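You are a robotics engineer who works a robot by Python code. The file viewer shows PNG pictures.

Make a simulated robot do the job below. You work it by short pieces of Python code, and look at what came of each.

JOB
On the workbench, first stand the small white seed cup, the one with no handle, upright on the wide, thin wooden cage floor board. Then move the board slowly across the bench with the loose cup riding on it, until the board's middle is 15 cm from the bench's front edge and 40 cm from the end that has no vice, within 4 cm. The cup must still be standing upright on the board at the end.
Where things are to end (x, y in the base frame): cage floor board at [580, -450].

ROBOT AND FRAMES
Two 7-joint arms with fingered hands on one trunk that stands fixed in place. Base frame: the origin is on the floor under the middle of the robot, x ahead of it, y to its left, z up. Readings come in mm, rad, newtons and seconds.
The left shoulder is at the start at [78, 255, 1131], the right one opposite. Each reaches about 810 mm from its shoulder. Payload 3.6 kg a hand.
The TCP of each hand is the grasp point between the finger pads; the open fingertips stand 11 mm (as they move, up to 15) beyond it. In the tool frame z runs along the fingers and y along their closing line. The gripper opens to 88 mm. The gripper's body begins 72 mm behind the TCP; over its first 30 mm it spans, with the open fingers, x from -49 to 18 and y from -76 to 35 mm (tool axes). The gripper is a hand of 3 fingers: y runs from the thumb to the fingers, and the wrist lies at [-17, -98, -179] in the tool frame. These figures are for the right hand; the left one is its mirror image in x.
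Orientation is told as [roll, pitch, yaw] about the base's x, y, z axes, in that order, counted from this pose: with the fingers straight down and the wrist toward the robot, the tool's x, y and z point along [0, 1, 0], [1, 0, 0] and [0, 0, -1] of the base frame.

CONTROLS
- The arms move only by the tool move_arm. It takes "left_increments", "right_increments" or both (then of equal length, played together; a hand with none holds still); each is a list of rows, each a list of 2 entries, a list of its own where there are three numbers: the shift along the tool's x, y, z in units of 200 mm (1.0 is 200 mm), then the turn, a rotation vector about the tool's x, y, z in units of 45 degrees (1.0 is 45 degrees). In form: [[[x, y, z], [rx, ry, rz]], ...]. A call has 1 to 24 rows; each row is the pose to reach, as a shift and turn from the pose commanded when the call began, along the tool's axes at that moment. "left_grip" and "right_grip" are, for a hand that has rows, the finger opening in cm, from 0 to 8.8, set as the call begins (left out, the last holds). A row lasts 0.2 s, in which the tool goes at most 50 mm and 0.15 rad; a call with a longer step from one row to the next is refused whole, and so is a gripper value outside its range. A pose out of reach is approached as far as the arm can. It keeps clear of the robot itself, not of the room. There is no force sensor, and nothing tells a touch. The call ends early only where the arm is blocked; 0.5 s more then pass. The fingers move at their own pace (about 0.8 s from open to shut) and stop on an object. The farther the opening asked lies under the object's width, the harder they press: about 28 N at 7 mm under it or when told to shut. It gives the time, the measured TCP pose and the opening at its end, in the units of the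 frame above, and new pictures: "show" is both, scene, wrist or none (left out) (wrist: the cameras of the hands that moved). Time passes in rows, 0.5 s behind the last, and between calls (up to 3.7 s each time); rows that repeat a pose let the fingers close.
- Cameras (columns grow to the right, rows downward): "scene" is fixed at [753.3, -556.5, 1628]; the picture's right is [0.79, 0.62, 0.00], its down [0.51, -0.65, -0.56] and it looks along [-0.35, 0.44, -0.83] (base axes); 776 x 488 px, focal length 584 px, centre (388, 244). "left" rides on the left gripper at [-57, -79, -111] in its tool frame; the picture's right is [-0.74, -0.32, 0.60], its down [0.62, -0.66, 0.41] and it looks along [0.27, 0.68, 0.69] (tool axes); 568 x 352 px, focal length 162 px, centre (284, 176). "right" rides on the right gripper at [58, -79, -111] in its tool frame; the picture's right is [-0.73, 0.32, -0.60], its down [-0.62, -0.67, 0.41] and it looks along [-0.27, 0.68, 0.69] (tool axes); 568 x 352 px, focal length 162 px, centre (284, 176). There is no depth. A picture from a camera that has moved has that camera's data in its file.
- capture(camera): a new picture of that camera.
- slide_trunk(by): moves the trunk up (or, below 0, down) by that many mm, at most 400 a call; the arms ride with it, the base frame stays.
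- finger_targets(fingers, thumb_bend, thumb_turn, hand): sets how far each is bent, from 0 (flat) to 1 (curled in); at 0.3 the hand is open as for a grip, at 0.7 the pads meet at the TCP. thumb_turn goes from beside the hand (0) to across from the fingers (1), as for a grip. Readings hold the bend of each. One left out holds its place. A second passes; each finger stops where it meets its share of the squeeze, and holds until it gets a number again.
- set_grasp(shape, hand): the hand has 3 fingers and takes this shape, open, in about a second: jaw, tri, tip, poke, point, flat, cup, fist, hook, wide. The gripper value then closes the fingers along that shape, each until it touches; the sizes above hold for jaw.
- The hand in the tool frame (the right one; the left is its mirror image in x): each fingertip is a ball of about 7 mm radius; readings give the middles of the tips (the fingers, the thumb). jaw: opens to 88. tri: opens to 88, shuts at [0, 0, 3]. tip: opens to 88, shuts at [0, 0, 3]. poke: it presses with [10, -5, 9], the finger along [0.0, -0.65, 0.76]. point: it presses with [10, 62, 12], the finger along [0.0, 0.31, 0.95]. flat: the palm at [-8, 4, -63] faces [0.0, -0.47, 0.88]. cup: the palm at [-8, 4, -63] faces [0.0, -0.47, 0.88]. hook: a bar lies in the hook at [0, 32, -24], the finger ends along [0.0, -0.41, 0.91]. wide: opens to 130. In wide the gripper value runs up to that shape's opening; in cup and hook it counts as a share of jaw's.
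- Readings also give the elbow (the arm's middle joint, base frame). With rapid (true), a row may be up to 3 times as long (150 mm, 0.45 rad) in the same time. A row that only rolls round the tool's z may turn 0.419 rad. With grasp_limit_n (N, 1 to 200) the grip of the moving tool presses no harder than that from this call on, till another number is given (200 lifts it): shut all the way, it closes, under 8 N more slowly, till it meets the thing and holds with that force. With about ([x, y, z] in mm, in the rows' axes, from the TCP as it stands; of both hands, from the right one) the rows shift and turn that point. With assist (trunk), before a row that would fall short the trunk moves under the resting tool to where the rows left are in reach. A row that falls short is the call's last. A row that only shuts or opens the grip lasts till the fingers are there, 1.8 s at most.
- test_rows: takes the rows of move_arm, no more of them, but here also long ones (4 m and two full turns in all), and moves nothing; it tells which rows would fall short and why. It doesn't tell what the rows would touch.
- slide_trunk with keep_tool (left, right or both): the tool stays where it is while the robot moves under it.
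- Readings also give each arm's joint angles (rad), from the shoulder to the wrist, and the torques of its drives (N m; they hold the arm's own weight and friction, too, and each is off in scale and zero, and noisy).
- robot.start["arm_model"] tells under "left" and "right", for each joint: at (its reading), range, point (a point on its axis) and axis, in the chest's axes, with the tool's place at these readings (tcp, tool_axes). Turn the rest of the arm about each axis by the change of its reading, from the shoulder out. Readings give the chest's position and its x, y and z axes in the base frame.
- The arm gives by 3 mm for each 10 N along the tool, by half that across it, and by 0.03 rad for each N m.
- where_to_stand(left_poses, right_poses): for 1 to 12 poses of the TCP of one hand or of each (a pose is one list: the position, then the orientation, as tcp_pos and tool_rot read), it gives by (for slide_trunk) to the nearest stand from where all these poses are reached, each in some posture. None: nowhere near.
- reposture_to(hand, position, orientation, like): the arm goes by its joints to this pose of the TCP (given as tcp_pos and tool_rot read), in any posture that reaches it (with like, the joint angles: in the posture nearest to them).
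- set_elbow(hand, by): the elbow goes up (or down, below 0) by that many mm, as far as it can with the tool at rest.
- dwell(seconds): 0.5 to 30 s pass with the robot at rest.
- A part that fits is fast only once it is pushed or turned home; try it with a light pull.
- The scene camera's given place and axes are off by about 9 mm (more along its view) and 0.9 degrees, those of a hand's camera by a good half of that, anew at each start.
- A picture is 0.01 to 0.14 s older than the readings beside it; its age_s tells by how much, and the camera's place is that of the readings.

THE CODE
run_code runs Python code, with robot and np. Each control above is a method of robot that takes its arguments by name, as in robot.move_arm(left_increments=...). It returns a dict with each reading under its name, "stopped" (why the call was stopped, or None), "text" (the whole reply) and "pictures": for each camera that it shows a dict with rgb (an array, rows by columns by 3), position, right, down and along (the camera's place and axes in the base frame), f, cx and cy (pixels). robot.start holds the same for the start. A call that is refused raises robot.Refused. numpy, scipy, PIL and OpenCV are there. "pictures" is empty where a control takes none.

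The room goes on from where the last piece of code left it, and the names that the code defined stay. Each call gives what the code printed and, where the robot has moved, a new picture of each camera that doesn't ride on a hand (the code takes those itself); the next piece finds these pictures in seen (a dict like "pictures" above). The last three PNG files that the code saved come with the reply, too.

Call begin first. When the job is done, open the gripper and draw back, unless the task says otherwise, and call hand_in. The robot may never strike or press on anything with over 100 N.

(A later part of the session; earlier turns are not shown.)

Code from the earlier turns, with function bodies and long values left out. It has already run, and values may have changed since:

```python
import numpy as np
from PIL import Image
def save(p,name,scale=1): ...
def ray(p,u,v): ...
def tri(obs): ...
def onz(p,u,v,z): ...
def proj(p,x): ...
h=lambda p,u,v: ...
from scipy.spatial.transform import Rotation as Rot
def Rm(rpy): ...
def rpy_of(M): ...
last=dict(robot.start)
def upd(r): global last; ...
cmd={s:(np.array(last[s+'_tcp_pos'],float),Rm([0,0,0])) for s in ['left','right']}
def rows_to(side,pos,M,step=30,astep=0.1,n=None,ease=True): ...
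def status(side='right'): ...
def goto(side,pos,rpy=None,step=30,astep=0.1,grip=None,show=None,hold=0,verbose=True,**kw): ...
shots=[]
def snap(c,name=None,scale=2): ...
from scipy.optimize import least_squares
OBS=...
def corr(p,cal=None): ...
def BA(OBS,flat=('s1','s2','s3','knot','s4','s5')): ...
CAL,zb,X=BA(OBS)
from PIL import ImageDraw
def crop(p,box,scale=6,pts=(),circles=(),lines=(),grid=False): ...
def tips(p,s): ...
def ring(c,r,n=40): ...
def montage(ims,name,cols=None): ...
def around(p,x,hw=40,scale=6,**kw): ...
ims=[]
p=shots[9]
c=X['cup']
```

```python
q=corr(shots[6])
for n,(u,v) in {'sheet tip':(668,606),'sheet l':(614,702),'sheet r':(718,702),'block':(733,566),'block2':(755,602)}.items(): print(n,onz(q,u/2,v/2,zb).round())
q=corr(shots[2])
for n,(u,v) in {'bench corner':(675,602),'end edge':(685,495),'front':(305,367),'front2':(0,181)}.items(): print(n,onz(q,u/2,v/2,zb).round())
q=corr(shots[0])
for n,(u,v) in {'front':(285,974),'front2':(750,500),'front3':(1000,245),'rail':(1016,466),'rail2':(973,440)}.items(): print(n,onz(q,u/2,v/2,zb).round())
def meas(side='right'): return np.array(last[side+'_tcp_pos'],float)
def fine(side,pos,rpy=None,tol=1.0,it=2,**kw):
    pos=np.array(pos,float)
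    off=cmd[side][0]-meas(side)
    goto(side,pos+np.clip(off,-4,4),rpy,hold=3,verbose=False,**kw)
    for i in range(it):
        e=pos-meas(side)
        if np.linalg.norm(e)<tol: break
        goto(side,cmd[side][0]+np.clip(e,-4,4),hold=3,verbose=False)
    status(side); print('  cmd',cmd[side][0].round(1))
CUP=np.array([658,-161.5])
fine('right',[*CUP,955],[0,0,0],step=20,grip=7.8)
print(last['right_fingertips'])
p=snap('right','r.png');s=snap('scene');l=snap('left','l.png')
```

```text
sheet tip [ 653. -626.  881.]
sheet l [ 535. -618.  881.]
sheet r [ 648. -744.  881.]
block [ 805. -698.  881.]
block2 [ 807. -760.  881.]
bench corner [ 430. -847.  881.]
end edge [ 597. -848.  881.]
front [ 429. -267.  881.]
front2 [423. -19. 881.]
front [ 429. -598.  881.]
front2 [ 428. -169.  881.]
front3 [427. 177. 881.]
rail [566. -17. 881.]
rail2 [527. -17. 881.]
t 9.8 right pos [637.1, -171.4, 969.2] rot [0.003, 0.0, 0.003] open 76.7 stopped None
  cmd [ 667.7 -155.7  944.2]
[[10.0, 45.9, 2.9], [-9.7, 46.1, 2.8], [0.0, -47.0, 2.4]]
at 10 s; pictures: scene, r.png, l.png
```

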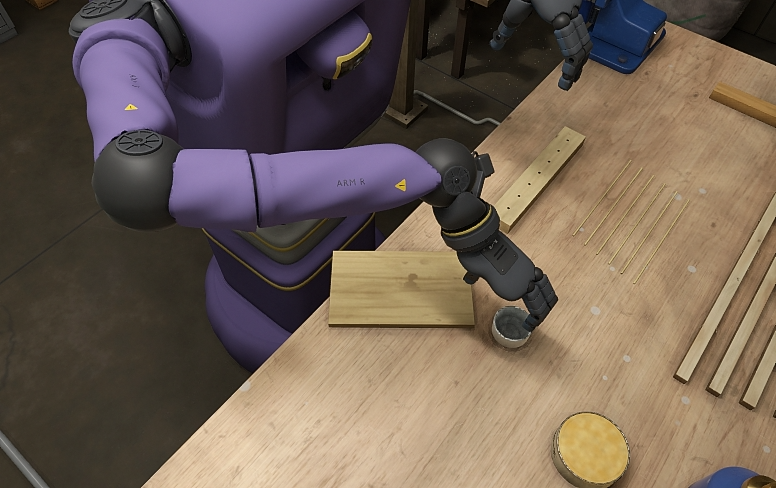

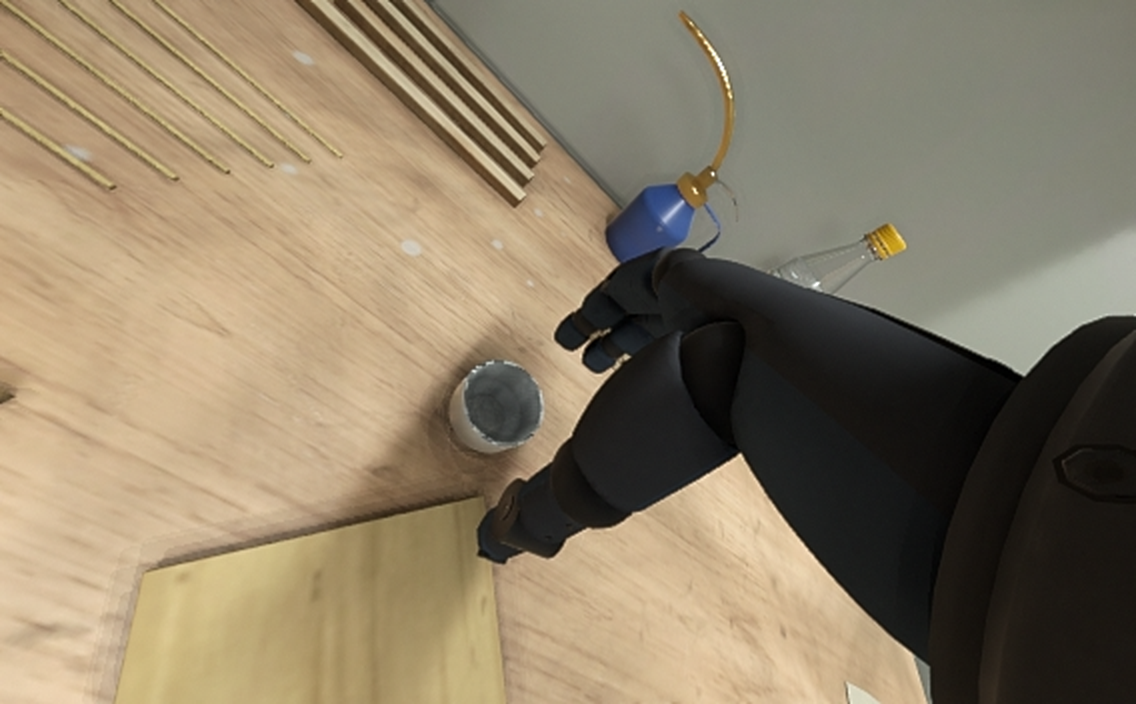

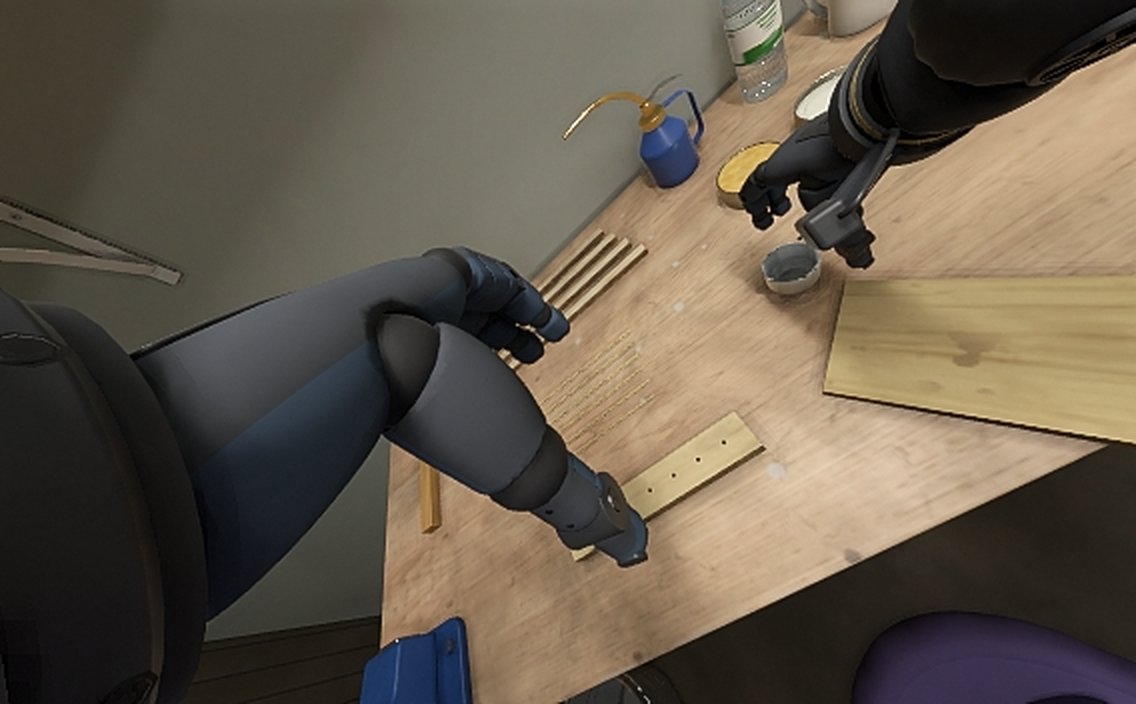

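```python
print(last['text'])
print([k for k in last])
r=upd(robot.dwell(seconds=1));print(r['text'])
```

```text
time_s: 9.8
left_tcp_pos: [516.3, 30.3, 1148.9]
left_tool_rot: [0.0, 0.002, -0.002]
left_opening: 87.4
left_shape: jaw
left_bend: [0.3, 0.3, 0.97]
left_fingertips: [[-9.7, 51.3, 2.7], [10.1, 50.7, 3.1], [0.4, -51.6, 1.4]]
left_joint angles: [1.805, 0.185, -1.004, 1.686, 1.009, -2.014, 1.208]
left_joint torques: [14.08, -0.72, 4.16, 0.19, -0.26, 0.01, 0.05]
left_elbow: [385.7, 289.2, 1170.8]
right_tcp_pos: [637.1, -171.4, 969.2]
right_tool_rot: [0.003, 0.0, 0.003]
right_opening: 76.7
right_shape: jaw
right_bend: [0.35, 0.35, 0.98]
right_fingertips: [[10.0, 45.9, 2.9], [-9.7, 46.1, 2.8], [0.0, -47.0, 2.4]]
right_joint angles: [-1.162, 2.555, 1.262, 1.592, 1.19, -1.07, 1.154]
right_joint torques: [14.55, 0.12, 6.84, -1.22, -0.35, 0.22, 0.13]
right_elbow: [344.7, -404.8, 1194.8]
right hand out of reach, approached as far as the arm can: row 1 (row 1: joint 1, 2 at its end (1 is at the shoulder); short by 6.0 mm and 0.0 rad)
right joints allow a turn about the tool's z of: [0.0, -0.873]
trunk travel left (down, up): [-275.0, 482.0]
chest position: [61.1, -0.4, 1132.7]
chest axes: [[0.988, 0.0001, -0.1543], [0.0, 1.0, 0.0005], [0.1543, -0.0005, 0.988]]
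['stopped', 'text', 'time_s', 'left_tcp_pos', 'left_tool_rot', 'left_opening', 'left_shape', 'left_bend', 'left_fingertips', 'left_joint angles', 'left_joint torques', 'left_elbow', 'right_tcp_pos', 'right_tool_rot', 'right_opening', 'right_shape', 'right_bend', 'right_fingertips', 'right_joint angles', 'right_joint torques', 'right_elbow', 'trunk travel left (down, up)', 'chest position', 'chest axes', 'pictures', 'arm_model', "right joints allow a turn about the tool's z of", 'right hand out of reach, approached as far as the arm can']
time_s: 10.8
left_tcp_pos: [516.3, 30.3, 1148.9]
left_tool_rot: [0.0, 0.002, -0.002]
left_opening: 87.4
left_shape: jaw
left_bend: [0.3, 0.3, 0.97]
left_fingertips: [[-9.7, 51.3, 2.7], [10.1, 50.7, 3.1], [0.4, -51.6, 1.4]]
left_joint angles: [1.805, 0.185, -1.004, 1.686, 1.009, -2.014, 1.208]
left_joint torques: [13.89, -0.56, 3.84, 0.17, -0.35, -0.02, 0.04]
left_elbow: [385.7, 289.2, 1170.8]
right_tcp_pos: [637.0, -171.6, 969.2]
right_tool_rot: [0.003, 0.0, 0.003]
right_opening: 76.7
right_shape: jaw
right_bend: [0.35, 0.35, 0.98]
right_fingertips: [[10.0, 45.9, 2.9], [-9.7, 46.1, 2.8], [0.0, -47.0, 2.4]]
right_joint angles: [-1.162, 2.555, 1.262, 1.592, 1.19, -1.07, 1.154]
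right_joint torques: [15.01, 0.4, 6.94, -1.67, -0.32, 0.17, 0.12]
right_elbow: [344.7, -404.8, 1194.8]
trunk travel left (down, up): [-275.0, 482.0]
chest position: [61.1, -0.4, 1132.7]
chest axes: [[0.988, 0.0001, -0.1543], [0.0, 1.0, 0.0005], [0.1543, -0.0005, 0.988]]
at 11 s; pictures: scene
```

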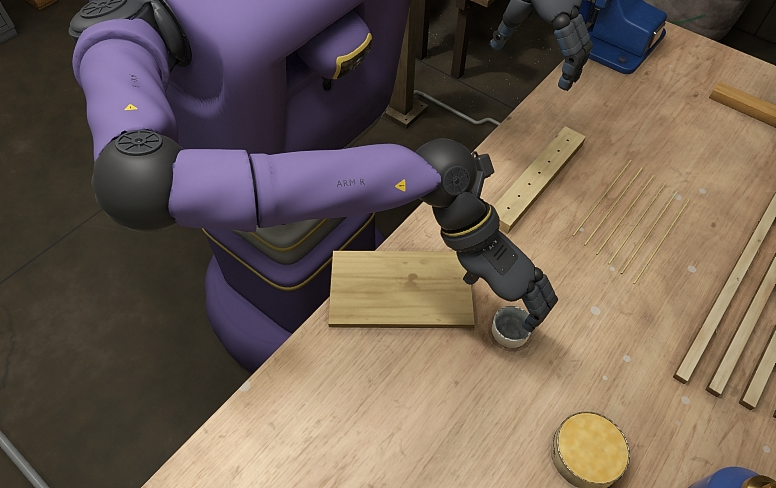

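```python
AM=robot.start['arm_model']
def chest():
    return np.array(last['chest position'],float),np.array(last['chest axes'],float).T
def fk(side,q,ch=None):
    m=AM[side];cp,cM=ch or chest()
    Rr=np.eye(3);t=np.zeros(3);pts=[]
    for i in range(7):
        a=np.array(m['axis'][i]);a/=np.linalg.norm(a);p=np.array(m['point'][i])
        pts.append(cp+cM@(Rr@p+t))
        Ri=Rot.from_rotvec(a*(q[i]-m['at'][i])).as_matrix()
        t=t+Rr@(p-Ri@p);Rr=Rr@Ri
    return cp+cM@(Rr@np.array(m['tcp'])+t),cM@Rr@np.array(m['tool_axes']).T,np.array(pts)
q=np.array(last['right_joint angles']);print(fk('right',q)[0],fk('right',q)[2][3])
rng_=np.array(AM['right']['range'])
def ik(side,pos,M,q0,w=0.02):
    def f(q):
        p,Mq,_=fk(side,q)
        return np.r_[(p-pos)/100,Rot.from_matrix(M.T@Mq).as_rotvec()*2,w*(q-q0)]
    s=least_squares(f,np.clip(q0,rng_[:,0]+.02,rng_[:,1]-.02),bounds=(rng_[:,0]+.01,rng_[:,1]-.01))
    p,Mq,pts=fk(side,s.x)
    return s.x,np.linalg.norm(p-pos),pts
poses={'grasp':([658,-161.5,907],0),'place':([501,-200,918],0),'push0':([470,-120,893],0.77),'push1':([554,-385,893],0.77)}
rs=np.random.RandomState(0)
for n,(p,y) in poses.items():
    print(n);sol=[]
    for k in range(14):
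        q0=rs.uniform(rng_[:,0],rng_[:,1])
        qq,e,pts=ik('right',np.array(p,float),Rm([0,0,y]),q0,0.002)
        if e<1: sol.append((round(float(np.min(np.minimum(qq-rng_[:,0],rng_[:,1]-qq))),2),qq.round(2).tolist(),pts[3].round().tolist()))
    for s_ in sorted(sol,reverse=True)[:8]: print('  ',s_)
print(robot.where_to_stand(right_poses=[list(map(float,p))+[0,0,y] for p,y in poses.values()])['text'])
```

```text
[ 632.45560718 -169.43918297  972.27253199] [ 345.96495632 -403.36907941 1192.19410197]
grasp
   (0.74, [1.72, 0.52, -1.71, 1.43, -2.12, 1.07, -2.05], [362.0, -385.0, 1126.0])
   (0.57, [1.5, 0.52, -1.37, 1.43, -2.29, 1.24, -2.18], [357.0, -384.0, 1074.0])
   (0.51, [1.13, 0.32, -0.73, 1.43, 0.46, -1.49, 0.62], [340.0, -334.0, 981.0])
   (0.46, [1.04, 0.21, -0.53, 1.43, 0.3, -1.55, 0.48], [333.0, -303.0, 957.0])
   (0.45, [1.36, 0.48, -1.15, 1.43, -2.41, 1.33, -2.28], [352.0, -374.0, 1041.0])
   (0.13, [0.94, -0.27, 0.09, 1.44, -0.28, -1.56, -0.05], [311.0, -173.0, 938.0])
   (0.06, [1.06, 0.23, -0.57, 1.43, -2.8, 1.54, -2.63], [335.0, -311.0, 962.0])
   (0.01, [1.04, 0.2, -0.52, 1.43, -2.85, 1.55, -2.67], [333.0, -301.0, 956.0])
place
   (0.33, [1.19, 0.84, -1.06, 2.18, 0.73, -1.58, 1.13], [280.0, -469.0, 1027.0])
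   (0.33, [1.15, 0.83, -1.02, 2.18, 0.72, -1.6, 1.11], [279.0, -467.0, 1020.0])
   (0.12, [0.73, 0.45, -0.45, 2.18, 0.39, -1.89, 0.64], [257.0, -377.0, 905.0])
   (0.06, [0.66, 0.29, -0.32, 2.18, 0.24, -1.95, 0.46], [249.0, -333.0, 881.0])
   (0.01, [0.59, -0.39, 0.11, 2.18, 2.76, 1.9, 2.82], [227.0, -138.0, 881.0])
   (0.01, [0.59, -0.39, 0.11, 2.18, -0.38, -1.9, -0.32], [227.0, -138.0, 881.0])
   (0.01, [-0.73, 2.56, 0.59, 2.18, -2.22, 0.81, -1.3], [300.0, -413.0, 1283.0])
   (0.01, [-1.14, 2.28, 1.12, 2.18, 0.91, -1.16, 1.52], [296.0, -473.0, 1180.0])
push0
   (0.39, [1.6, 0.84, -1.64, 2.13, 1.04, -0.94, 0.66], [305.0, -468.0, 1102.0])
   (0.39, [1.24, 0.81, -1.21, 2.13, 0.99, -1.16, 0.5], [291.0, -460.0, 1031.0])
   (0.39, [1.2, 0.79, -1.16, 2.13, 0.98, -1.19, 0.48], [289.0, -458.0, 1022.0])
   (0.39, [0.82, 0.57, -0.68, 2.13, 0.85, -1.51, 0.24], [265.0, -407.0, 932.0])
   (0.33, [1.17, 0.78, -1.12, 2.13, -2.16, 1.22, -2.68], [288.0, -456.0, 1016.0])
   (0.09, [0.82, 0.56, -0.67, 2.13, -2.3, 1.51, -2.91], [264.0, -405.0, 930.0])
push1
   (0.98, [1.52, 1.2, -1.48, 1.54, 1.83, -0.89, -0.56], [216.0, -534.0, 1105.0])
   (0.72, [0.85, 0.98, -0.47, 1.54, 1.43, -1.29, -0.54], [216.0, -506.0, 1006.0])
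   (0.37, [0.74, 0.64, 0.0, 1.54, 1.08, -1.64, -0.65], [239.0, -441.0, 939.0])
   (0.34, [-0.78, 2.22, 0.36, 1.54, -0.37, 0.49, 2.04], [253.0, -495.0, 1227.0])
   (0.24, [1.97, -0.17, 2.1, 1.54, 1.86, 1.44, 0.96], [383.0, -227.0, 1193.0])
   (0.19, [1.89, -0.21, 1.98, 1.54, 1.95, 1.53, 0.99], [386.0, -216.0, 1170.0])
   (0.13, [1.64, -0.27, 1.65, 1.54, 2.22, 1.77, 1.12], [385.0, -199.0, 1103.0])
   (0.13, [1.53, -0.27, 1.5, 1.54, -0.79, -1.85, -1.94], [381.0, -199.0, 1074.0])
by: 0.0
at 11 s; pictures: scene
```

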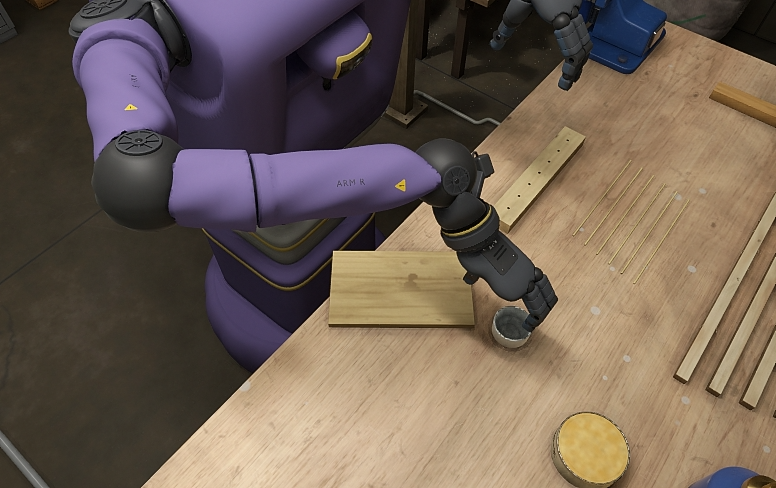

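```python
def upd(r):
    global last
    for k in [k for k in last if 'out of reach' in k]: del last[k]
    for k,v in r.items(): last[k]=v
    return r
def sync(side): cmd[side]=(meas(side),Rm(last[side+'_tool_rot']))
def short(r): return [l for l in r['text'].split('\n') if 'out of reach' in l or 'short' in l or 'blocked' in l]
def goto(side,pos,rpy=None,step=30,astep=0.1,grip=None,show=None,hold=0,verbose=True,**kw):
    p0,M0=cmd[side]
    M=M0 if rpy is None else Rm(rpy)
    pos=np.array(pos,float)
    d,rv,n=rows_to(side,pos,M,step,astep)
    k=0
    while k<n:
        m=min(24-hold,n-k)
        pc,Mc=cmd[side]
        rows=[]
        for i in range(k+1,k+m+1):
            t=i/n
            pi=p0+M0@d*t; Mi=M0@Rot.from_rotvec(rv*t).as_matrix()
            rows.append([(Mc.T@(pi-pc)/200).tolist(),(Rot.from_matrix(Mc.T@Mi).as_rotvec()/(np.pi/4)).tolist()])
        k+=m
        if k>=n: rows+= [rows[-1]]*hold
        a={side+'_increments':rows}
        if grip is not None: a[side+'_grip']=grip
        if show and k>=n: a['show']=show
        r=upd(robot.move_arm(**a,**kw))
        cmd[side]=(pi,Mi)
        if r['stopped'] or short(r):
            sync(side);status(side)
            raise RuntimeError('short/stopped: %s %s'%(r['stopped'],short(r)))
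    if verbose: status(side)
    return r
sync('right')
goto('right',[590,-210,1040],[0,0,0],hold=1)
goto('right',[490,-450,1080],[0,0,0],hold=2)
q=np.array(last['right_joint angles']);print(q,last['right_elbow'])
for like in [[1.3,1.2,-1.2,2.0,1.3,-1.2,0.6],[1.6,1.3,-1.4,2.0,1.5,-1.2,0.6],[1.2,1.0,-.8,2.0,1.2,-1.5,0.6]]:
    q2,e,pts=ik('right',meas(),Rm([0,0,0]),np.array(like))
    path=np.array([fk('right',q+(q2-q)*t)[0] for t in np.linspace(0,1,11)])
    print(q2.round(2),e,pts[3].round(),path.min(0).round(),path.max(0).round())
```

```text
t 12.2 right pos [589.8, -208.8, 1039.6] rot [0.003, 0.0, 0.003] open 76.7 stopped None
t 14.5 right pos [488.8, -449.7, 1078.7] rot [0.003, 0.0, 0.003] open 76.7 stopped None
[-0.593  1.684  1.086  1.908  1.492 -1.274  0.456] [128.3, -562.7, 1172.0]
[ 1.55  1.44 -0.98  1.89  1.41 -1.39  0.44] 0.006905858051052818 [ 144. -561. 1140.] [ 466. -487. 1068.] [ 489. -448. 1082.]
[ 1.79  1.45 -1.25  1.89  1.43 -1.36  0.44] 0.004964653431758415 [ 140. -561. 1149.] [ 466. -486. 1066.] [ 489. -448. 1082.]
[ 1.26  1.4  -0.65  1.89  1.37 -1.46  0.43] 0.00910656497987001 [ 151. -559. 1125.] [ 464. -490. 1069.] [ 489. -448. 1082.]
at 14 s; pictures: scene
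```

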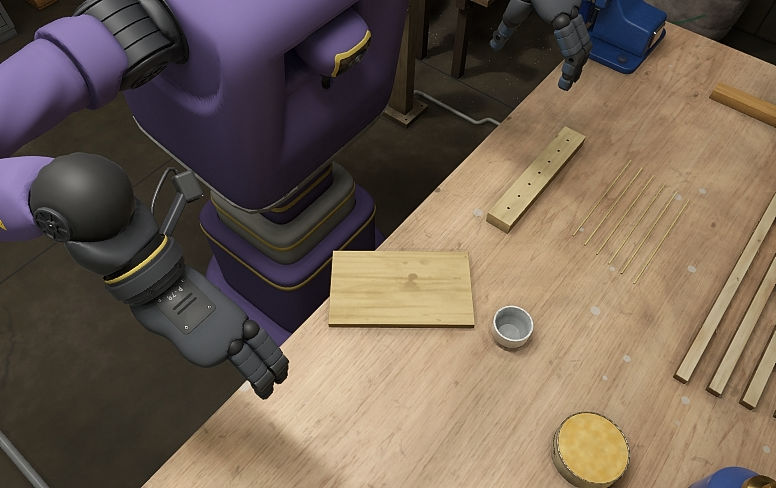

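```python
r=upd(robot.reposture_to(hand='right',position=[490,-450,1080],orientation=[0,0,0],like=[1.4,1.4,-0.82,1.89,1.39,-1.42,0.44]))
status();print(last['right_joint angles'],last['right_elbow'])
cmd['right']=(np.array([490,-450,1080.]),Rm([0,0,0]))
def test(side,wps):
    pc,Mc=cmd[side]
    rows=[[(Mc.T@(np.array(p,float)-pc)/200).tolist(),(Rot.from_matrix(Mc.T@Rm(o)).as_rotvec()/(np.pi/4)).tolist()] for p,o in wps]
    r=robot.test_rows(**{side+'_increments':rows});print(r['text'])
Z=[0,0,0];Y=[0,0,0.77]
test('right',[([658,-161.5,970],Z),([658,-161.5,905],Z),([658,-161.5,950],Z),([501,-200,950],Z),([501,-200,915],Z),([501,-200,990],Z),([460,-110,990],Y),([460,-110,893],Y),([554,-385,893],Y),([540,-365,1000],Y)])
```

```text
t 19.8 right pos [487.2, -450.8, 1077.8] rot [0.0, 0.005, -0.001] open 76.7 stopped None
[-1.182, 1.689, 1.831, 1.892, 1.473, -1.435, 0.44] [146.5, -559.5, 1129.9]
right hand would fall short: row 1, 2, 3 (row 1: joint 1, 2 at its end (1 is at the shoulder); short by 15.0 mm and 0.0 rad; another posture of the arm reaches the last pose; with assist the robot looks for a place from which the rows are in reach)
right fingertips at the last pose, as now bent (base frame): [[566.0, -326.0, 997.0], [580.0, -340.0, 997.0], [506.0, -398.0, 998.0]]
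at 20 s; pictures: scene
```

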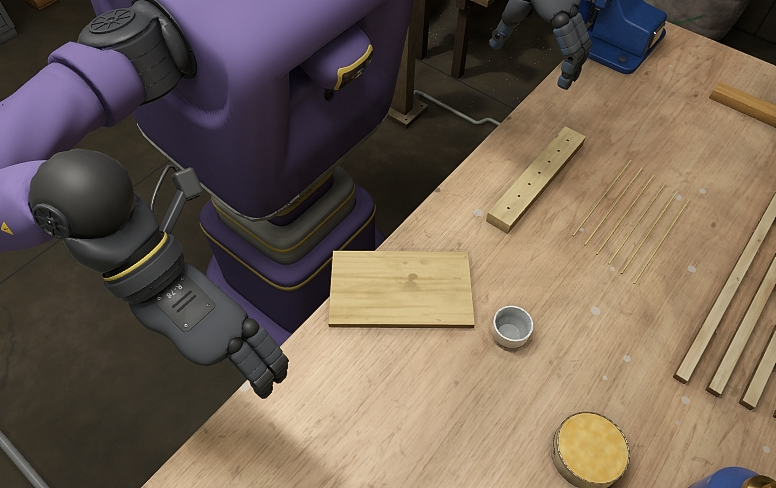

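```python
print(last['text'])
print(fk('right',[1.4,1.4,-0.82,1.89,1.39,-1.42,0.44])[:2])
print(fk('right',last['right_joint angles'])[:2])
```

```text
time_s: 19.8
left_tcp_pos: [516.2, 28.6, 1146.9]
left_tool_rot: [0.0, 0.004, -0.002]
left_opening: 87.4
left_shape: jaw
left_bend: [0.3, 0.3, 0.97]
left_fingertips: [[-9.7, 51.3, 2.7], [10.1, 50.7, 3.1], [0.4, -51.6, 1.4]]
left_joint angles: [1.88, 0.183, -1.007, 1.663, 1.063, -2.023, 1.215]
left_joint torques: [16.11, -1.0, 4.89, -0.6, -0.36, 0.05, 0.01]
left_elbow: [391.6, 284.3, 1166.6]
right_tcp_pos: [487.2, -450.8, 1077.8]
right_tool_rot: [0.0, 0.005, -0.001]
right_opening: 76.7
right_shape: jaw
right_bend: [0.35, 0.35, 0.98]
right_fingertips: [[10.0, 45.9, 2.9], [-9.7, 46.1, 2.8], [0.0, -47.0, 2.4]]
right_joint angles: [-1.182, 1.689, 1.831, 1.892, 1.473, -1.435, 0.44]
right_joint torques: [8.99, 3.52, 7.48, -1.17, -0.15, 0.55, 0.08]
right_elbow: [146.5, -559.5, 1129.9]
trunk travel left (down, up): [-254.0, 503.0]
chest position: [67.3, -0.5, 1112.1]
chest axes: [[0.9852, 0.0001, -0.1716], [0.0, 1.0, 0.001], [0.1716, -0.001, 0.9852]]
(array([ 498.69689319, -440.64933724, 1039.69859207]), array([[-0.0133983 ,  0.99950794, -0.02882758],
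       [ 0.99984128,  0.01366244,  0.0115953 ],
       [ 0.01191459, -0.02866721, -0.99953072]]))
(array([ 484.04020291, -448.78114424, 1080.20097265]), array([[ 7.53298027e-04,  1.00000627e+00, -3.67450074e-03],
       [ 1.00000064e+00, -8.27069513e-04, -3.60136073e-04],
       [-4.32538049e-04, -3.67377925e-03, -1.00000671e+00]]))
at 20 s; pictures: none, as the robot has not moved
```

```python
qc=np.array(last['right_joint angles'])
for p in [[490,-450,1080],[430,-470,1080],[400,-500,1080],[380,-470,1080]]:
    print(p)
    for j1 in [-0.5,0,0.5,1.0,1.4]:
        def f(x):
            q=np.r_[j1,x];pp,Mq,_=fk('right',q)
            return np.r_[(pp-p)/100,Rot.from_matrix(Rm([0,0,0]).T@Mq).as_rotvec()*2]
        s=least_squares(f,[1.8,0.6-j1,1.9,1.5,-1.3,0.4]);q=np.r_[j1,s.x]
        print('  ',q.round(2),round(s.cost,5),fk('right',q)[2][3].round())
```

```text
[490, -450, 1080]
   [-0.5   1.71  1.07  1.87  1.53 -1.33  0.44] 0.0 [ 138. -559. 1156.]
   [ 0.    1.81  0.47  1.87  1.63 -1.18  0.44] 0.0 [ 124. -553. 1192.]
   [ 0.5   1.74  0.    1.97  1.58 -1.13  0.44] 0.03266 [  94. -562. 1168.]
   [ 1.    1.04  0.    1.89  1.11 -1.89  0.29] 0.00114 [ 220. -522. 1024.]
   [ 1.4   1.38 -0.68  1.87  1.39 -1.54  0.42] 0.0 [ 164. -557. 1105.]
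[430, -470, 1080]
   [-0.5   1.51  1.23  2.01  1.52 -1.5   0.38] 0.0 [  97. -567. 1111.]
   [ 0.    1.49  0.76  2.01  1.49 -1.54  0.38] 0.0 [ 104. -566. 1100.]
   [ 0.5   1.37  0.36  2.01  1.41 -1.68  0.36] 0.0 [ 126. -562. 1070.]
   [ 1.    1.73 -0.41  2.01  1.63 -1.31  0.38] 0.0 [  73. -564. 1156.]
   [ 1.4   1.66 -0.74  2.01  1.57 -1.4   0.39] 0.0 [  84. -566. 1132.]
[400, -500, 1080]
   [-0.5   1.4   1.31  2.    1.53 -1.58  0.27] 0.0 [  75. -566. 1086.]
   [ 0.    1.36  0.89  2.    1.46 -1.69  0.26] 0.0 [  94. -564. 1063.]
   [ 0.5   1.19  0.57  2.    1.32 -1.92  0.22] 0.0 [ 140. -549. 1021.]
   [ 1.    1.98 -0.55  2.    1.82 -1.1   0.22] 0.0 [  20. -547. 1201.]
   [ 1.4   1.81 -0.79  2.    1.68 -1.32  0.26] 0.0 [  39. -562. 1147.]
[380, -470, 1080]
   [-0.5   1.38  1.35  2.14  1.55 -1.62  0.38] 0.0 [  68. -565. 1080.]
   [ 0.    1.32  0.94  2.14  1.48 -1.75  0.37] 0.0 [  92. -562. 1054.]
   [ 0.5   1.15  0.61  2.14  1.36 -1.99  0.33] 0.0 [ 142. -546. 1012.]
   [ 1.    2.07 -0.56  2.14  1.85 -1.04  0.3 ] 0.0 [-1.00e+00 -5.35e+02  1.22e+03]
   [ 1.4   1.87 -0.77  2.14  1.7  -1.3   0.36] 0.0 [  22. -558. 1154.]
at 20 s; pictures: none, as the robot has not moved
```

```python
def js(side='right'): print('  q',last[side+'_joint angles'],'elbow',last[side+'_elbow'],'chest',last['chest position'])
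goto('right',[400,-500,1070],[0,0,0],step=15,hold=2);js()
r=upd(robot.set_elbow(hand='right',by=-90));status();js();print(r['text'].split('right_elbow')[1])
```

```text
t 21.6 right pos [400.2, -500.4, 1070.1] rot [0.0, 0.004, 0.0] open 76.7 stopped None
  q [-1.1, 1.382, 1.815, 2.033, 1.587, -1.457, 0.278] elbow [54.9, -566.5, 1104.7] chest [68.6, -2.2, 1111.6]
t 24.4 right pos [398.6, -500.9, 1071.0] rot [0.0, 0.004, 0.0] open 76.7 stopped None
  q [-1.098, 1.381, 1.817, 2.033, 1.587, -1.461, 0.278] elbow [52.4, -564.8, 1103.7] chest [68.5, -2.2, 1111.6]
: [52.4, -564.8, 1103.7]
trunk travel left (down, up): [-254.0, 503.0]
chest position: [68.5, -2.2, 1111.6]
chest axes: [[0.985, 0.0002, -0.1727], [0.0, 1.0, 0.0013], [0.1727, -0.0013, 0.985]]
at 24 s; pictures: scene
```

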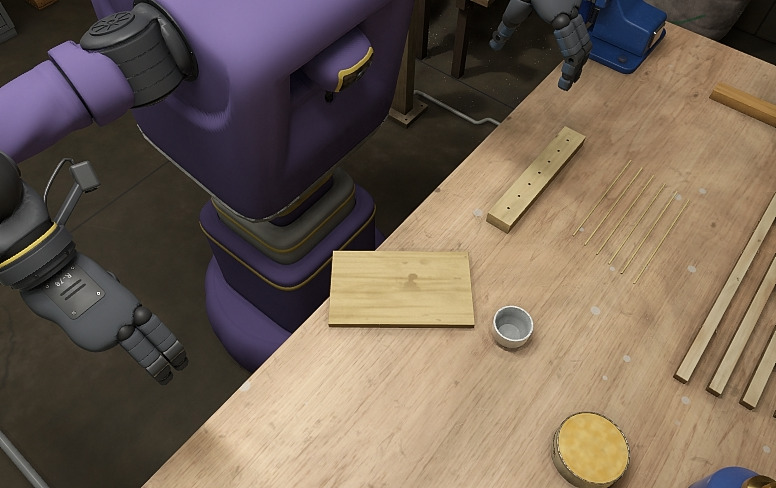

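```python
def fam(p,j1,x0,yaw=0):
    def f(x):
        q=np.r_[j1,x];pp,Mq,_=fk('right',q)
        return np.r_[(pp-p)/100,Rot.from_matrix(Rm([0,0,yaw]).T@Mq).as_rotvec()*2]
    s=least_squares(f,x0);q=np.r_[j1,s.x]
    return q,s.cost,fk('right',q)[2][3]
q=np.array(last['right_joint angles'])
for p in [[400,-500,1070],[400,-500,1000]]:
  x0=q[1:]
  for j1 in [-1,-0.6,-0.2,0.1,0.3,0.5]:
    qq,c,e=fam(np.array(p),j1,x0);x0=qq[1:];print(p,qq.round(2),round(c,5),e.round())
qq,c,e=fam(np.array([400,-500,1000]),0.3,x0)
path=np.array([fk('right',q+(qq-q)*t)[0] for t in np.linspace(0,1,11)]);print(path.min(0).round(),path.max(0).round())
```

```text
[400, -500, 1070] [-1.    1.39  1.72  2.03  1.57 -1.47  0.28] 0.0 [  58. -568. 1102.]
[400, -500, 1070] [-0.6   1.39  1.37  2.03  1.53 -1.54  0.28] 0.0 [  69. -568. 1085.]
[400, -500, 1070] [-0.2   1.36  1.04  2.03  1.48 -1.63  0.27] 0.0 [  84. -566. 1065.]
[400, -500, 1070] [ 0.1   1.3   0.81  2.03  1.42 -1.73  0.26] 0.0 [ 101. -562. 1046.]
[400, -500, 1070] [ 0.3   1.24  0.68  2.03  1.37 -1.82  0.24] 0.0 [ 118. -557. 1029.]
[400, -500, 1070] [ 0.5   1.14  0.58  2.03  1.28 -1.95  0.21] 0.0 [ 145. -546. 1007.]
[400, -500, 1000] [-1.    1.29  1.5   2.11  1.47 -1.27  0.28] 0.0 [  32. -564. 1085.]
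[400, -500, 1000] [-0.6   1.27  1.19  2.11  1.41 -1.4   0.26] 0.0 [  45. -561. 1053.]
[400, -500, 1000] [-0.2   1.19  0.92  2.11  1.33 -1.56  0.23] 0.0 [  67. -554. 1014.]
[400, -500, 1000] [ 0.1   1.07  0.76  2.11  1.24 -1.74  0.17] 0.0 [  97. -539.  976.]
[400, -500, 1000] [ 0.3   0.95  0.69  2.11  1.14 -1.9   0.11] 0.0 [ 129. -520.  947.]
[400, -500, 1000] [ 0.5   0.79  0.67  2.11  0.98 -2.09 -0.01] 0.0 [ 173. -490.  921.]
[ 355. -549.  999.] [ 400. -500. 1073.]
at 24 s; pictures: none, as the robot has not moved
```

```python
tp=np.array([470,-470,1030.])
qq,c,e=fam(tp,0.6,[1.1,0.3,1.9,1.2,-1.7,0.3]);print(qq.round(2),c,e.round())
path=np.array([fk('right',q+(qq-q)*t)[0] for t in np.linspace(0,1,11)]);print(path.min(0).round(),path.max(0).round())
r=upd(robot.reposture_to(hand='right',position=tp.tolist(),orientation=[0,0,0],like=qq.tolist()))
status();js();print(short(r))
cmd['right']=(tp,Rm([0,0,0]))
test('right',[([658,-161.5,970],Z),([658,-161.5,905],Z),([658,-161.5,950],Z),([501,-200,950],Z),([501,-200,915],Z),([501,-200,990],Z),([460,-110,990],Y),([460,-110,893],Y),([554,-385,893],Y),([540,-365,1000],Y)])
```

```text
[ 0.6   1.25  0.15  1.96  1.25 -1.62  0.33] 7.118784266143346e-18 [ 151. -553. 1035.]
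[ 396. -515. 1025.] [ 470. -470. 1073.]
t 28.2 right pos [469.7, -470.3, 1029.8] rot [0.001, 0.0, 0.0] open 76.7 stopped None
  q [-1.143, 1.55, 1.66, 1.976, 1.456, -1.29, 0.401] elbow [104.1, -565.1, 1117.8] chest [68.8, -2.1, 1111.6]
[]
every row is in reach
right fingertips at the last pose, as now bent (base frame): [[566.0, -326.0, 997.0], [580.0, -340.0, 997.0], [506.0, -398.0, 998.0]]
at 28 s; pictures: scene
```

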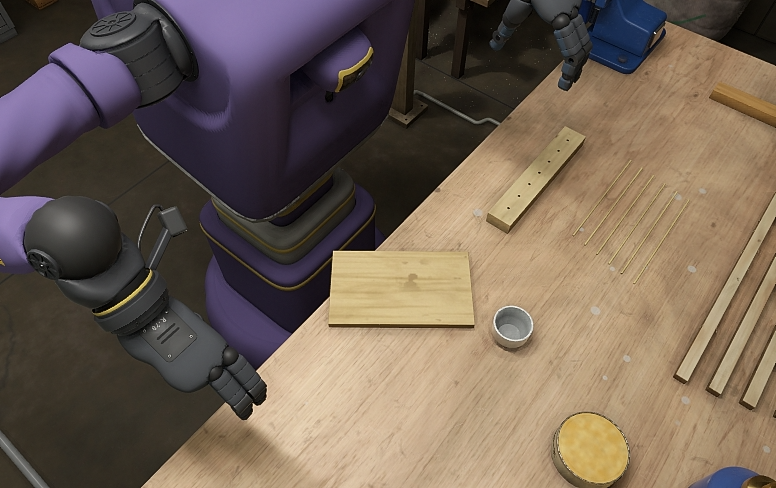

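```python
print(last['text'].split('right_tcp_pos')[1])
for p in [[500,-430,1020],[540,-370,1010]]:
    r=goto('right',p,[0,0,0],step=12,hold=2);js()
test('right',[([658,-161.5,970],Z),([658,-161.5,905],Z),([658,-161.5,950],Z),([501,-200,950],Z),([501,-200,915],Z),([501,-200,990],Z),([460,-110,990],Y),([460,-110,893],Y),([554,-385,893],Y),([540,-365,1000],Y)])
```

```text
: [469.7, -470.3, 1029.8]
right_tool_rot: [0.001, 0.0, 0.0]
right_opening: 76.7
right_shape: jaw
right_bend: [0.35, 0.35, 0.98]
right_fingertips: [[10.0, 45.9, 2.9], [-9.7, 46.1, 2.8], [0.0, -47.0, 2.4]]
right_joint angles: [-1.143, 1.55, 1.66, 1.976, 1.456, -1.29, 0.401]
right_joint torques: [6.51, 2.9, 6.61, -0.53, -0.22, 0.5, 0.13]
right_elbow: [104.1, -565.1, 1117.8]
trunk travel left (down, up): [-254.0, 503.0]
chest position: [68.8, -2.1, 1111.6]
chest axes: [[0.9849, 0.0002, -0.1729], [0.0, 1.0, 0.0013], [0.1729, -0.0013, 0.9849]]
t 29.9 right pos [499.5, -430.4, 1019.9] rot [0.001, 0.0, 0.002] open 76.7 stopped None
  q [-1.159, 1.674, 1.597, 1.981, 1.377, -1.244, 0.543] elbow [142.4, -561.0, 1131.7] chest [68.1, -1.6, 1117.5]
t 32.9 right pos [539.9, -370.9, 1010.6] rot [0.001, 0.0, 0.002] open 76.7 stopped None
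  q [-1.038, 1.878, 1.365, 1.946, 1.306, -1.169, 0.744] elbow [200.9, -541.3, 1159.1] chest [65.8, 0.1, 1121.9]
right hand would fall short: row 1, 2, 3 (row 1: joint 1, 2 at its end (1 is at the shoulder); short by 18.0 mm and 0.0 rad; another posture of the arm reaches the last pose; with assist the robot looks for a place from which the rows are in reach)
right fingertips at the last pose, as now bent (base frame): [[566.0, -326.0, 997.0], [580.0, -340.0, 997.0], [506.0, -398.0, 998.0]]
at 33 s; pictures: scene
```

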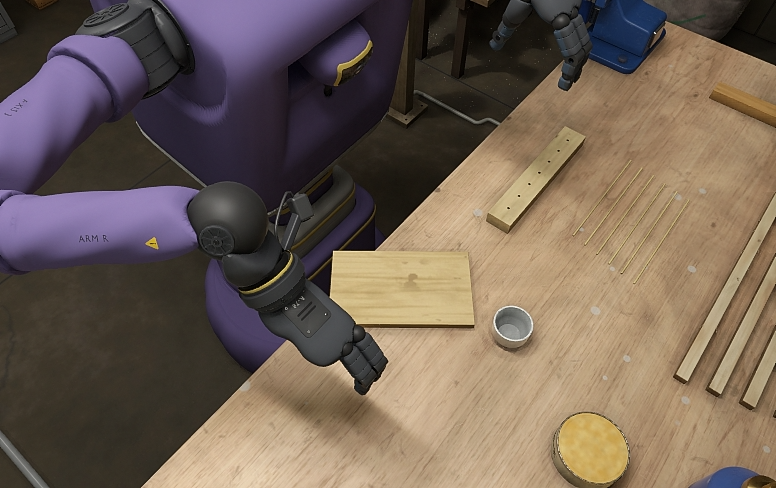

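```python
def jac(q,ch):
    p,M,_=fk('right',q,ch);J=np.zeros((6,7))
    for i in range(7):
        dq=np.zeros(7);dq[i]=1e-5;p2,M2,_=fk('right',q+dq,ch)
        J[:3,i]=(p2-p)/1e-5/1000;J[3:,i]=Rot.from_matrix(M2@M.T).as_rotvec()/1e-5
    return p,M,J
def sim(q,wps,ch=None,n=15):
    q=np.array(q,float);out=[];ch=ch or chest()
    for P_,o in wps:
        p0,M0,_=fk('right',q,ch);rv=Rot.from_matrix(Rm(o)@M0.T).as_rotvec()
        for t in np.linspace(0,1,n+1)[1:].tolist()+[1]:
            p,M,J=jac(q,ch)
            e=np.r_[(p0+(np.array(P_)-p0)*t-p)/1000,Rot.from_matrix(Rot.from_rotvec(rv*t).as_matrix()@M0@M.T).as_rotvec()]
            q=q+J.T@np.linalg.solve(J@J.T+1e-5*np.eye(6),e)
        out.append(q.copy());print('  ',P_,o,q.round(2),fk('right',q,ch)[2][3].round())
    return out
ch0=(np.array(robot.start['chest position']),np.array(robot.start['chest axes']).T)
print('pred vs [0.031, 2.058, 0.33, 2.007, 2.059, -0.881, 0.047]')
sim(robot.start['right_joint angles'],[([470,-340,1100],[0,0,.5])],ch0)
print('pred vs [-1.1, 1.382, 1.815, 2.033, 1.587, -1.457, 0.278]')
sim([-1.182,1.689,1.831,1.892,1.473,-1.435,0.44],[([400,-500,1070],Z)])
print('pred vs [-0.593  1.684  1.086  1.908  1.492 -1.274  0.456]')
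sim([-1.162,2.555,1.262,1.592,1.19,-1.07,1.154],[([590,-210,1040],Z),([490,-450,1080],Z)],ch0)
print('candidates')
q=last['right_joint angles']
for dz in [100,200,280]:
    print(dz)
    sim(q,[([400,-500,1020],Z),([400,-500,1020-dz],Z),([560,-350,1020-dz],Z),([600,-250,1020-dz],Z),([600,-250,1020],Z),([658,-161,907],Z)])
```

```text
pred vs [0.031, 2.058, 0.33, 2.007, 2.059, -0.881, 0.047]
   [470, -340, 1100] [0, 0, 0.5] [ 0.    2.07  0.33  1.99  2.07 -0.86  0.03] [ 130. -524. 1283.]
pred vs [-1.1, 1.382, 1.815, 2.033, 1.587, -1.457, 0.278]
   [400, -500, 1070] [0, 0, 0] [-1.18  1.37  1.83  2.03  1.57 -1.4   0.27] [  48. -565. 1119.]
pred vs [-0.593  1.684  1.086  1.908  1.492 -1.274  0.456]
   [590, -210, 1040] [0, 0, 0] [-1.01  2.38  1.3   1.78  1.3  -1.19  1.09] [ 307. -449. 1222.]
   [490, -450, 1080] [0, 0, 0] [-0.82  1.69  1.34  1.89  1.48 -1.31  0.45] [ 136. -561. 1162.]
candidates
100
   [400, -500, 1020] [0, 0, 0] [-0.93  1.31  1.47  2.09  1.47 -1.32  0.27] [  37. -562. 1093.]
   [400, -500, 920] [0, 0, 0] [-1.04  1.24  1.22  2.12  1.3  -1.01  0.29] [  16. -557. 1083.]
   [560, -350, 920] [0, 0, 0] [-1.12  1.98  1.14  1.9   1.12 -0.93  0.92] [ 228. -529. 1151.]
   [600, -250, 920] [0, 0, 0] [-1.17  2.29  1.18  1.79  1.08 -0.99  1.15] [ 305. -469. 1163.]
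   [600, -250, 1020] [0, 0, 0] [-1.    2.3   1.26  1.76  1.31 -1.14  1.  ] [ 294. -468. 1203.]
   [658, -161, 907] [0, 0, 0] [-1.25  2.63  1.21  1.47  1.13 -0.97  1.18] [ 366. -381. 1155.]
200
   [400, -500, 1020] [0, 0, 0] [-0.93  1.31  1.47  2.09  1.47 -1.32  0.27] [  37. -562. 1093.]
   [400, -500, 820] [0, 0, 0] [-1.12  1.3   0.93  2.04  1.08 -0.68  0.41] [  29. -560. 1086.]
   [560, -350, 820] [0, 0, 0] [-1.2   2.08  0.9   1.82  0.86 -0.68  1.19] [ 255. -514. 1137.]
   [600, -250, 820] [0, 0, 0] [-1.28  2.38  0.99  1.71  0.86 -0.79  1.37] [ 325. -451. 1136.]
   [600, -250, 1020] [0, 0, 0] [-0.88  2.33  1.1   1.76  1.37 -1.05  1.02] [ 290. -462. 1226.]
   [658, -161, 907] [0, 0, 0] [-1.16  2.67  1.07  1.47  1.2  -0.89  1.22] [ 366. -373. 1177.]
280
   [400, -500, 1020] [0, 0, 0] [-0.93  1.31  1.47  2.09  1.47 -1.32  0.27] [  37. -562. 1093.]
   [400, -500, 740] [0, 0, 0] [-1.1   1.47  0.59  1.9   0.74 -0.39  0.78] [  75. -565. 1092.]
   [560, -350, 740] [0, 0, 0] [-1.31  2.23  0.73  1.68  0.57 -0.51  1.56] [ 291. -487. 1119.]
   [600, -250, 740] [0, 0, 0] [-1.37  2.51  0.81  1.57  0.68 -0.63  1.64] [ 348. -419. 1111.]
   [600, -250, 1020] [0, 0, 0] [-0.7   2.42  0.84  1.76  1.47 -0.88  1.05] [ 283. -444. 1266.]
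   [658, -161, 907] [0, 0, 0] [-1.03  2.75  0.85  1.47  1.32 -0.74  1.29] [ 365. -352. 1211.]
at 33 s; pictures: none, as the robot has not moved
```

```python
import time,cv2
m=AM['right'];AX=np.array(m['axis']);AX/=np.linalg.norm(AX,axis=1)[:,None];PT=np.array(m['point']);AT=np.array(m['at']);TC=np.array(m['tcp']);TA=np.array(m['tool_axes']).T
rod=lambda v:cv2.Rodrigues(np.asarray(v,float))[0]
def fkj(q,ch):
    cp,cM=ch;Rr=cM.copy();t=cp.copy();ps=np.zeros((7,3));ax=np.zeros((7,3))
    for i in range(7):
        ps[i]=Rr@PT[i]+t;ax[i]=Rr@AX[i];Ri=rod(AX[i]*(q[i]-AT[i]))
        t=t+Rr@(PT[i]-Ri@PT[i]);Rr=Rr@Ri
    p=Rr@TC+t
    return p,Rr@TA,np.r_[np.cross(ax,p-ps).T/1000,ax.T],ps
def sim2(q,wps,ch,n=8,k=0.0):
    q=np.array(q,float);mm=9;qs=[]
    for P_,o in wps:
        p0,M0,_,_=fkj(q,ch);rv=cv2.Rodrigues(Rm(o)@M0.T)[0].ravel()
        for t in np.linspace(0,1,n+1)[1:].tolist()+[1]:
            p,M,J,ps=fkj(q,ch)
            e=np.r_[(p0+(np.array(P_)-p0)*t-p)/1000,cv2.Rodrigues(rod(rv*t)@M0@M.T)[0].ravel()]
            Jp=J.T@np.linalg.inv(J@J.T+1e-4*np.eye(6))
            q=q+Jp@e+k*(np.eye(7)-Jp@J)@(AT-q)
            mm=min(mm,np.min(np.minimum(q-rng_[:,0],rng_[:,1]-q)[1:]))
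            q=np.clip(q,rng_[:,0],rng_[:,1])
        qs.append(q.copy())
    return qs,mm
ch=chest();q=np.array(last['right_joint angles']);t0=time.time();res=[]
rs=np.random.RandomState(1)
while time.time()-t0<25:
    w=[(rs.uniform([300,-750,980],[600,-250,1350]).round(-1),[0,0,0]) for i in range(3)]
    qs,mm=sim2(q,w+[([550,-300,1020],Z)],ch,k=0.005)
    if qs[-1][1]<1.5 and qs[-1][0]>0: res.append((mm,w,qs))
print(len(res))
for mm,w,qs in sorted(res,key=lambda r:-r[0])[:8]:
    print(round(mm,2),[x[0].tolist() for x in w]);print(np.array(qs).round(2))
```

```text
2
-2.71 [[570.0, -720.0, 1080.0], [460.0, -600.0, 1140.0], [590.0, -720.0, 1320.0]]
[[-0.97  1.73  1.32  1.14  1.87 -1.13 -0.34]
 [-0.62  1.67  1.38  1.38  1.59 -1.53 -0.09]
 [ 0.1  -0.04  1.53  2.51  1.78 -1.76  2.05]
 [ 1.14  0.79 -0.49  1.96  0.88 -1.8   0.63]]
-33.85 [[350.0, -730.0, 1260.0], [500.0, -610.0, 1020.0], [510.0, -380.0, 1190.0]]
[[-0.33  2.11  1.64  0.19  1.15 -1.87 -0.9 ]
 [-0.95  2.57  2.57  0.03  2.86 -0.06 -3.  ]
 [ 2.97  2.57  2.57  1.66 -2.86  2.01  3.  ]
 [ 2.97  0.05  2.57  2.08  0.66  0.1   2.36]]
at 33 s; pictures: none, as the robot has not moved
```

```python
lo=np.array([360,-620,990]);hi=np.array([640,-280,1350])
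def cost(W,k=0.005):
    qs,mm=sim2(q,[(w,Z) for w in W]+[([520,-380,1000],Z)],ch,n=8,k=k)
    e=fkj(qs[-1],ch)[3][3]
    return e[2]+2000*max(0,0.12-mm)-60*min(qs[-1][0],1.0),qs,mm
best=None;t0=time.time()
W=np.array([[560,-400,1300],[380,-480,1150],[380,-480,990],[540,-420,1300],[400,-480,1120]],float)
c,qs,mm=cost(W);print(c,mm,np.array(qs).round(2))
while time.time()-t0<35:
    W2=np.clip(W+rs.randn(*W.shape)*rs.choice([15,50])*(rs.rand(len(W),1)<.5),lo,hi)
    c2,qs2,mm2=cost(W2)
    if c2<c: W,c,qs,mm=W2,c2,qs2,mm2
print(c,mm);print(W.round());
for x in qs: print(x.round(2),fkj(x,ch)[3][3].round())
```

```text
1225.5754466691062 0.2320955810914982 [[-0.61  2.33  1.49  1.06  1.65 -1.65  0.25]
 [-0.46  1.5   1.44  1.98  1.62 -1.73  0.35]
 [-0.57  1.18  1.14  2.22  1.36 -1.41  0.29]
 [-0.44  2.28  1.23  1.11  1.8  -1.58  0.22]
 [-0.24  1.48  1.12  2.    1.56 -1.65  0.34]
 [-0.56  1.88  0.78  2.    1.36 -1.    0.78]]
1211.8107434895587 0.12150221287807672
[[ 620. -482. 1070.]
 [ 549. -608.  990.]
 [ 360. -573.  990.]
 [ 468. -586. 1350.]
 [ 620. -620. 1078.]]
[-0.98  2.06  1.34  1.26  1.6  -1.14  0.18] [ 240. -516. 1185.]
[-1.03  1.79  1.25  1.21  1.74 -1.01 -0.18] [ 172. -552. 1146.]
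[-0.82  1.14  1.38  1.96  1.5  -1.33 -0.04] [  -2. -549. 1057.]
[-0.45  2.44  1.6   0.19  1.38 -1.84 -0.53] [ 229. -433. 1331.]
[-1.12  2.25  1.62  0.42  1.69 -1.28 -0.5 ] [ 291. -478. 1183.]
[-1.1   1.8   1.41  2.    1.28 -1.17  0.73] [ 179. -550. 1146.]
at 33 s; pictures: none, as the robot has not moved
```

```python
lo=np.array([250,-650,960]);hi=np.array([600,-280,1300])
res=[];t0=time.time()
while time.time()-t0<15:
    w=[(rs.uniform(lo,hi).round(-1),[0,0,round(rs.uniform(-.8,.8),1)]) for i in range(2)]
    qs,mm=sim2(AT,w+[([550,-330,1000],Z)],ch,k=0.0)
    if qs[-1][1]<1.5 and qs[-1][0]>0: res.append((mm,w,qs))
print('from start',len(res))
for mm,w,qs in sorted(res,key=lambda r:-r[0])[:4]:
    print(round(mm,2),[(x[0].tolist(),x[1][2]) for x in w]);print(np.array(qs).round(2))
print('back to start-like')
for k in [0,0.01,0.03]:
    qs,mm=sim2(q,[([500,-330,1120],Z),([377,-418,1163],Z),([300,-450,1163],Z)],ch,k=k);print(k,mm);print(np.array(qs).round(2))
```

```text
from start 148
0.42 [([410.0, -500.0, 1200.0], -0.1), ([380.0, -510.0, 970.0], 0.4)]
[[ 0.6   2.12 -0.05  1.75  2.02 -1.24  0.24]
 [ 1.12  1.97 -1.07  1.98  2.03 -0.82 -0.47]
 [ 1.2   1.01 -0.68  1.95  1.01 -1.57  0.67]]
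0.42 [([470.0, -610.0, 970.0], 0.5), ([470.0, -500.0, 1040.0], 0.4)]
[[ 0.92  1.5  -0.58  1.25  1.92 -1.27 -0.82]
 [ 0.99  1.56 -0.5   1.71  1.77 -1.27 -0.25]
 [ 1.2   1.01 -0.68  1.95  1.01 -1.57  0.67]]
0.41 [([320.0, -510.0, 1170.0], 0.6), ([510.0, -490.0, 980.0], 0.5)]
[[ 1.2   1.96 -0.48  1.74  2.26 -1.55 -0.52]
 [ 1.    1.39 -0.6   1.59  1.69 -1.22 -0.39]
 [ 1.24  1.03 -0.74  1.95  1.03 -1.54  0.69]]
0.4 [([340.0, -640.0, 1050.0], 0.7), ([520.0, -460.0, 1010.0], -0.4)]
[[ 1.25  1.83 -0.89  1.3   2.22 -1.53 -1.12]
 [ 1.04  1.26 -0.51  1.91  1.   -1.58  0.82]
 [ 1.16  0.98 -0.62  1.95  0.99 -1.6   0.65]]
back to start-like
0 0.08356900402932643
[[-0.83  1.96  1.49  1.98  1.49 -1.45  0.8 ]
 [-0.63  1.6   1.64  2.11  1.68 -1.74  0.57]
 [-0.53  1.41  1.75  2.18  1.78 -1.92  0.48]]
0.01 0.01682082692867426
[[-0.71  1.96  1.34  1.98  1.52 -1.4   0.8 ]
 [-0.35  1.6   1.35  2.11  1.68 -1.73  0.57]
 [-0.12  1.41  1.38  2.18  1.76 -1.99  0.5 ]]
0.03 -0.0900966490502344
[[-0.5   1.99  1.08  1.98  1.57 -1.3   0.81]
 [ 0.1   1.61  0.89  2.11  1.69 -1.72  0.57]
 [ 0.4   1.37  0.93  2.18  1.72 -2.01  0.52]]
at 33 s; pictures: none, as the robot has not moved
```

```python
goto('right',[530,-360,1080],Z,step=15,hold=1);js()
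r=upd(robot.set_elbow(hand='right',by=100));status();js();print(r['text'].split('right_elbow')[1])
```

```text
t 34.3 right pos [530.1, -360.5, 1080.1] rot [0.001, 0.0, 0.0] open 76.7 stopped None
  q [-0.761, 1.934, 1.239, 1.918, 1.457, -1.262, 0.728] elbow [197.2, -536.0, 1196.7] chest [65.1, -1.7, 1125.9]
t 36.0 right pos [530.1, -360.2, 1080.4] rot [0.001, 0.0, 0.002] open 76.7 stopped None
  q [-0.155, 2.213, 0.398, 1.916, 1.738, -0.846, 0.712] elbow [166.6, -500.0, 1298.7] chest [66.1, -0.6, 1123.8]
: [166.6, -500.0, 1298.7]
trunk travel left (down, up): [-264.0, 493.0]
chest position: [66.1, -0.6, 1123.8]
chest axes: [[0.9866, 0.0001, -0.1631], [0.0, 1.0, 0.0006], [0.1631, -0.0006, 0.9866]]
at 36 s; pictures: scene
```

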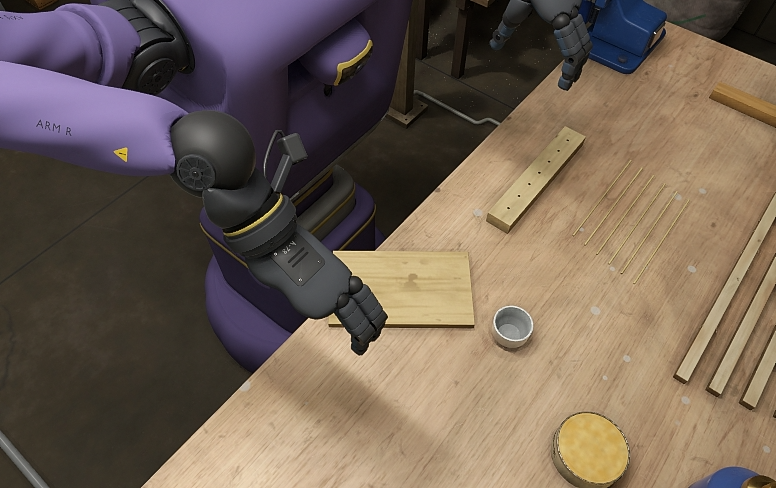

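```python
goto('right',[390,-500,1080],[0,0,0.2],step=15,hold=1);js()
q=np.array(last['right_joint angles'])
if q[0]>0.6:
    r=upd(robot.set_elbow(hand='right',by=-60));status();js()
q=np.array(last['right_joint angles'])
qs,mm=sim2(q,[([500,-470,1000],[0,0,.3]),([550,-330,1000],Z),([658,-161,907],Z)],chest(),k=0.01);print(mm);print(np.array(qs).round(2))
```

```text
t 39.2 right pos [389.4, -500.5, 1080.6] rot [0.0, 0.0, 0.202] open 76.7 stopped None
  q [1.051, 1.995, -0.646, 1.979, 1.972, -1.072, -0.073] elbow [11.7, -544.9, 1207.0] chest [65.4, -2.2, 1122.2]
t 40.6 right pos [389.7, -500.1, 1080.5] rot [0.0, 0.001, 0.202] open 76.7 stopped None
  q [1.484, 1.84, -0.906, 1.981, 1.806, -1.281, 0.007] elbow [26.8, -559.2, 1152.7] chest [64.8, -1.6, 1123.4]
0.5433910761487377
[[ 1.31  1.49 -0.94  1.78  1.6  -1.14 -0.02]
 [ 1.39  1.09 -0.95  1.95  1.09 -1.45  0.75]
 [ 1.38  0.48 -1.13  1.46  0.73 -1.36  0.87]]
at 41 s; pictures: scene
```

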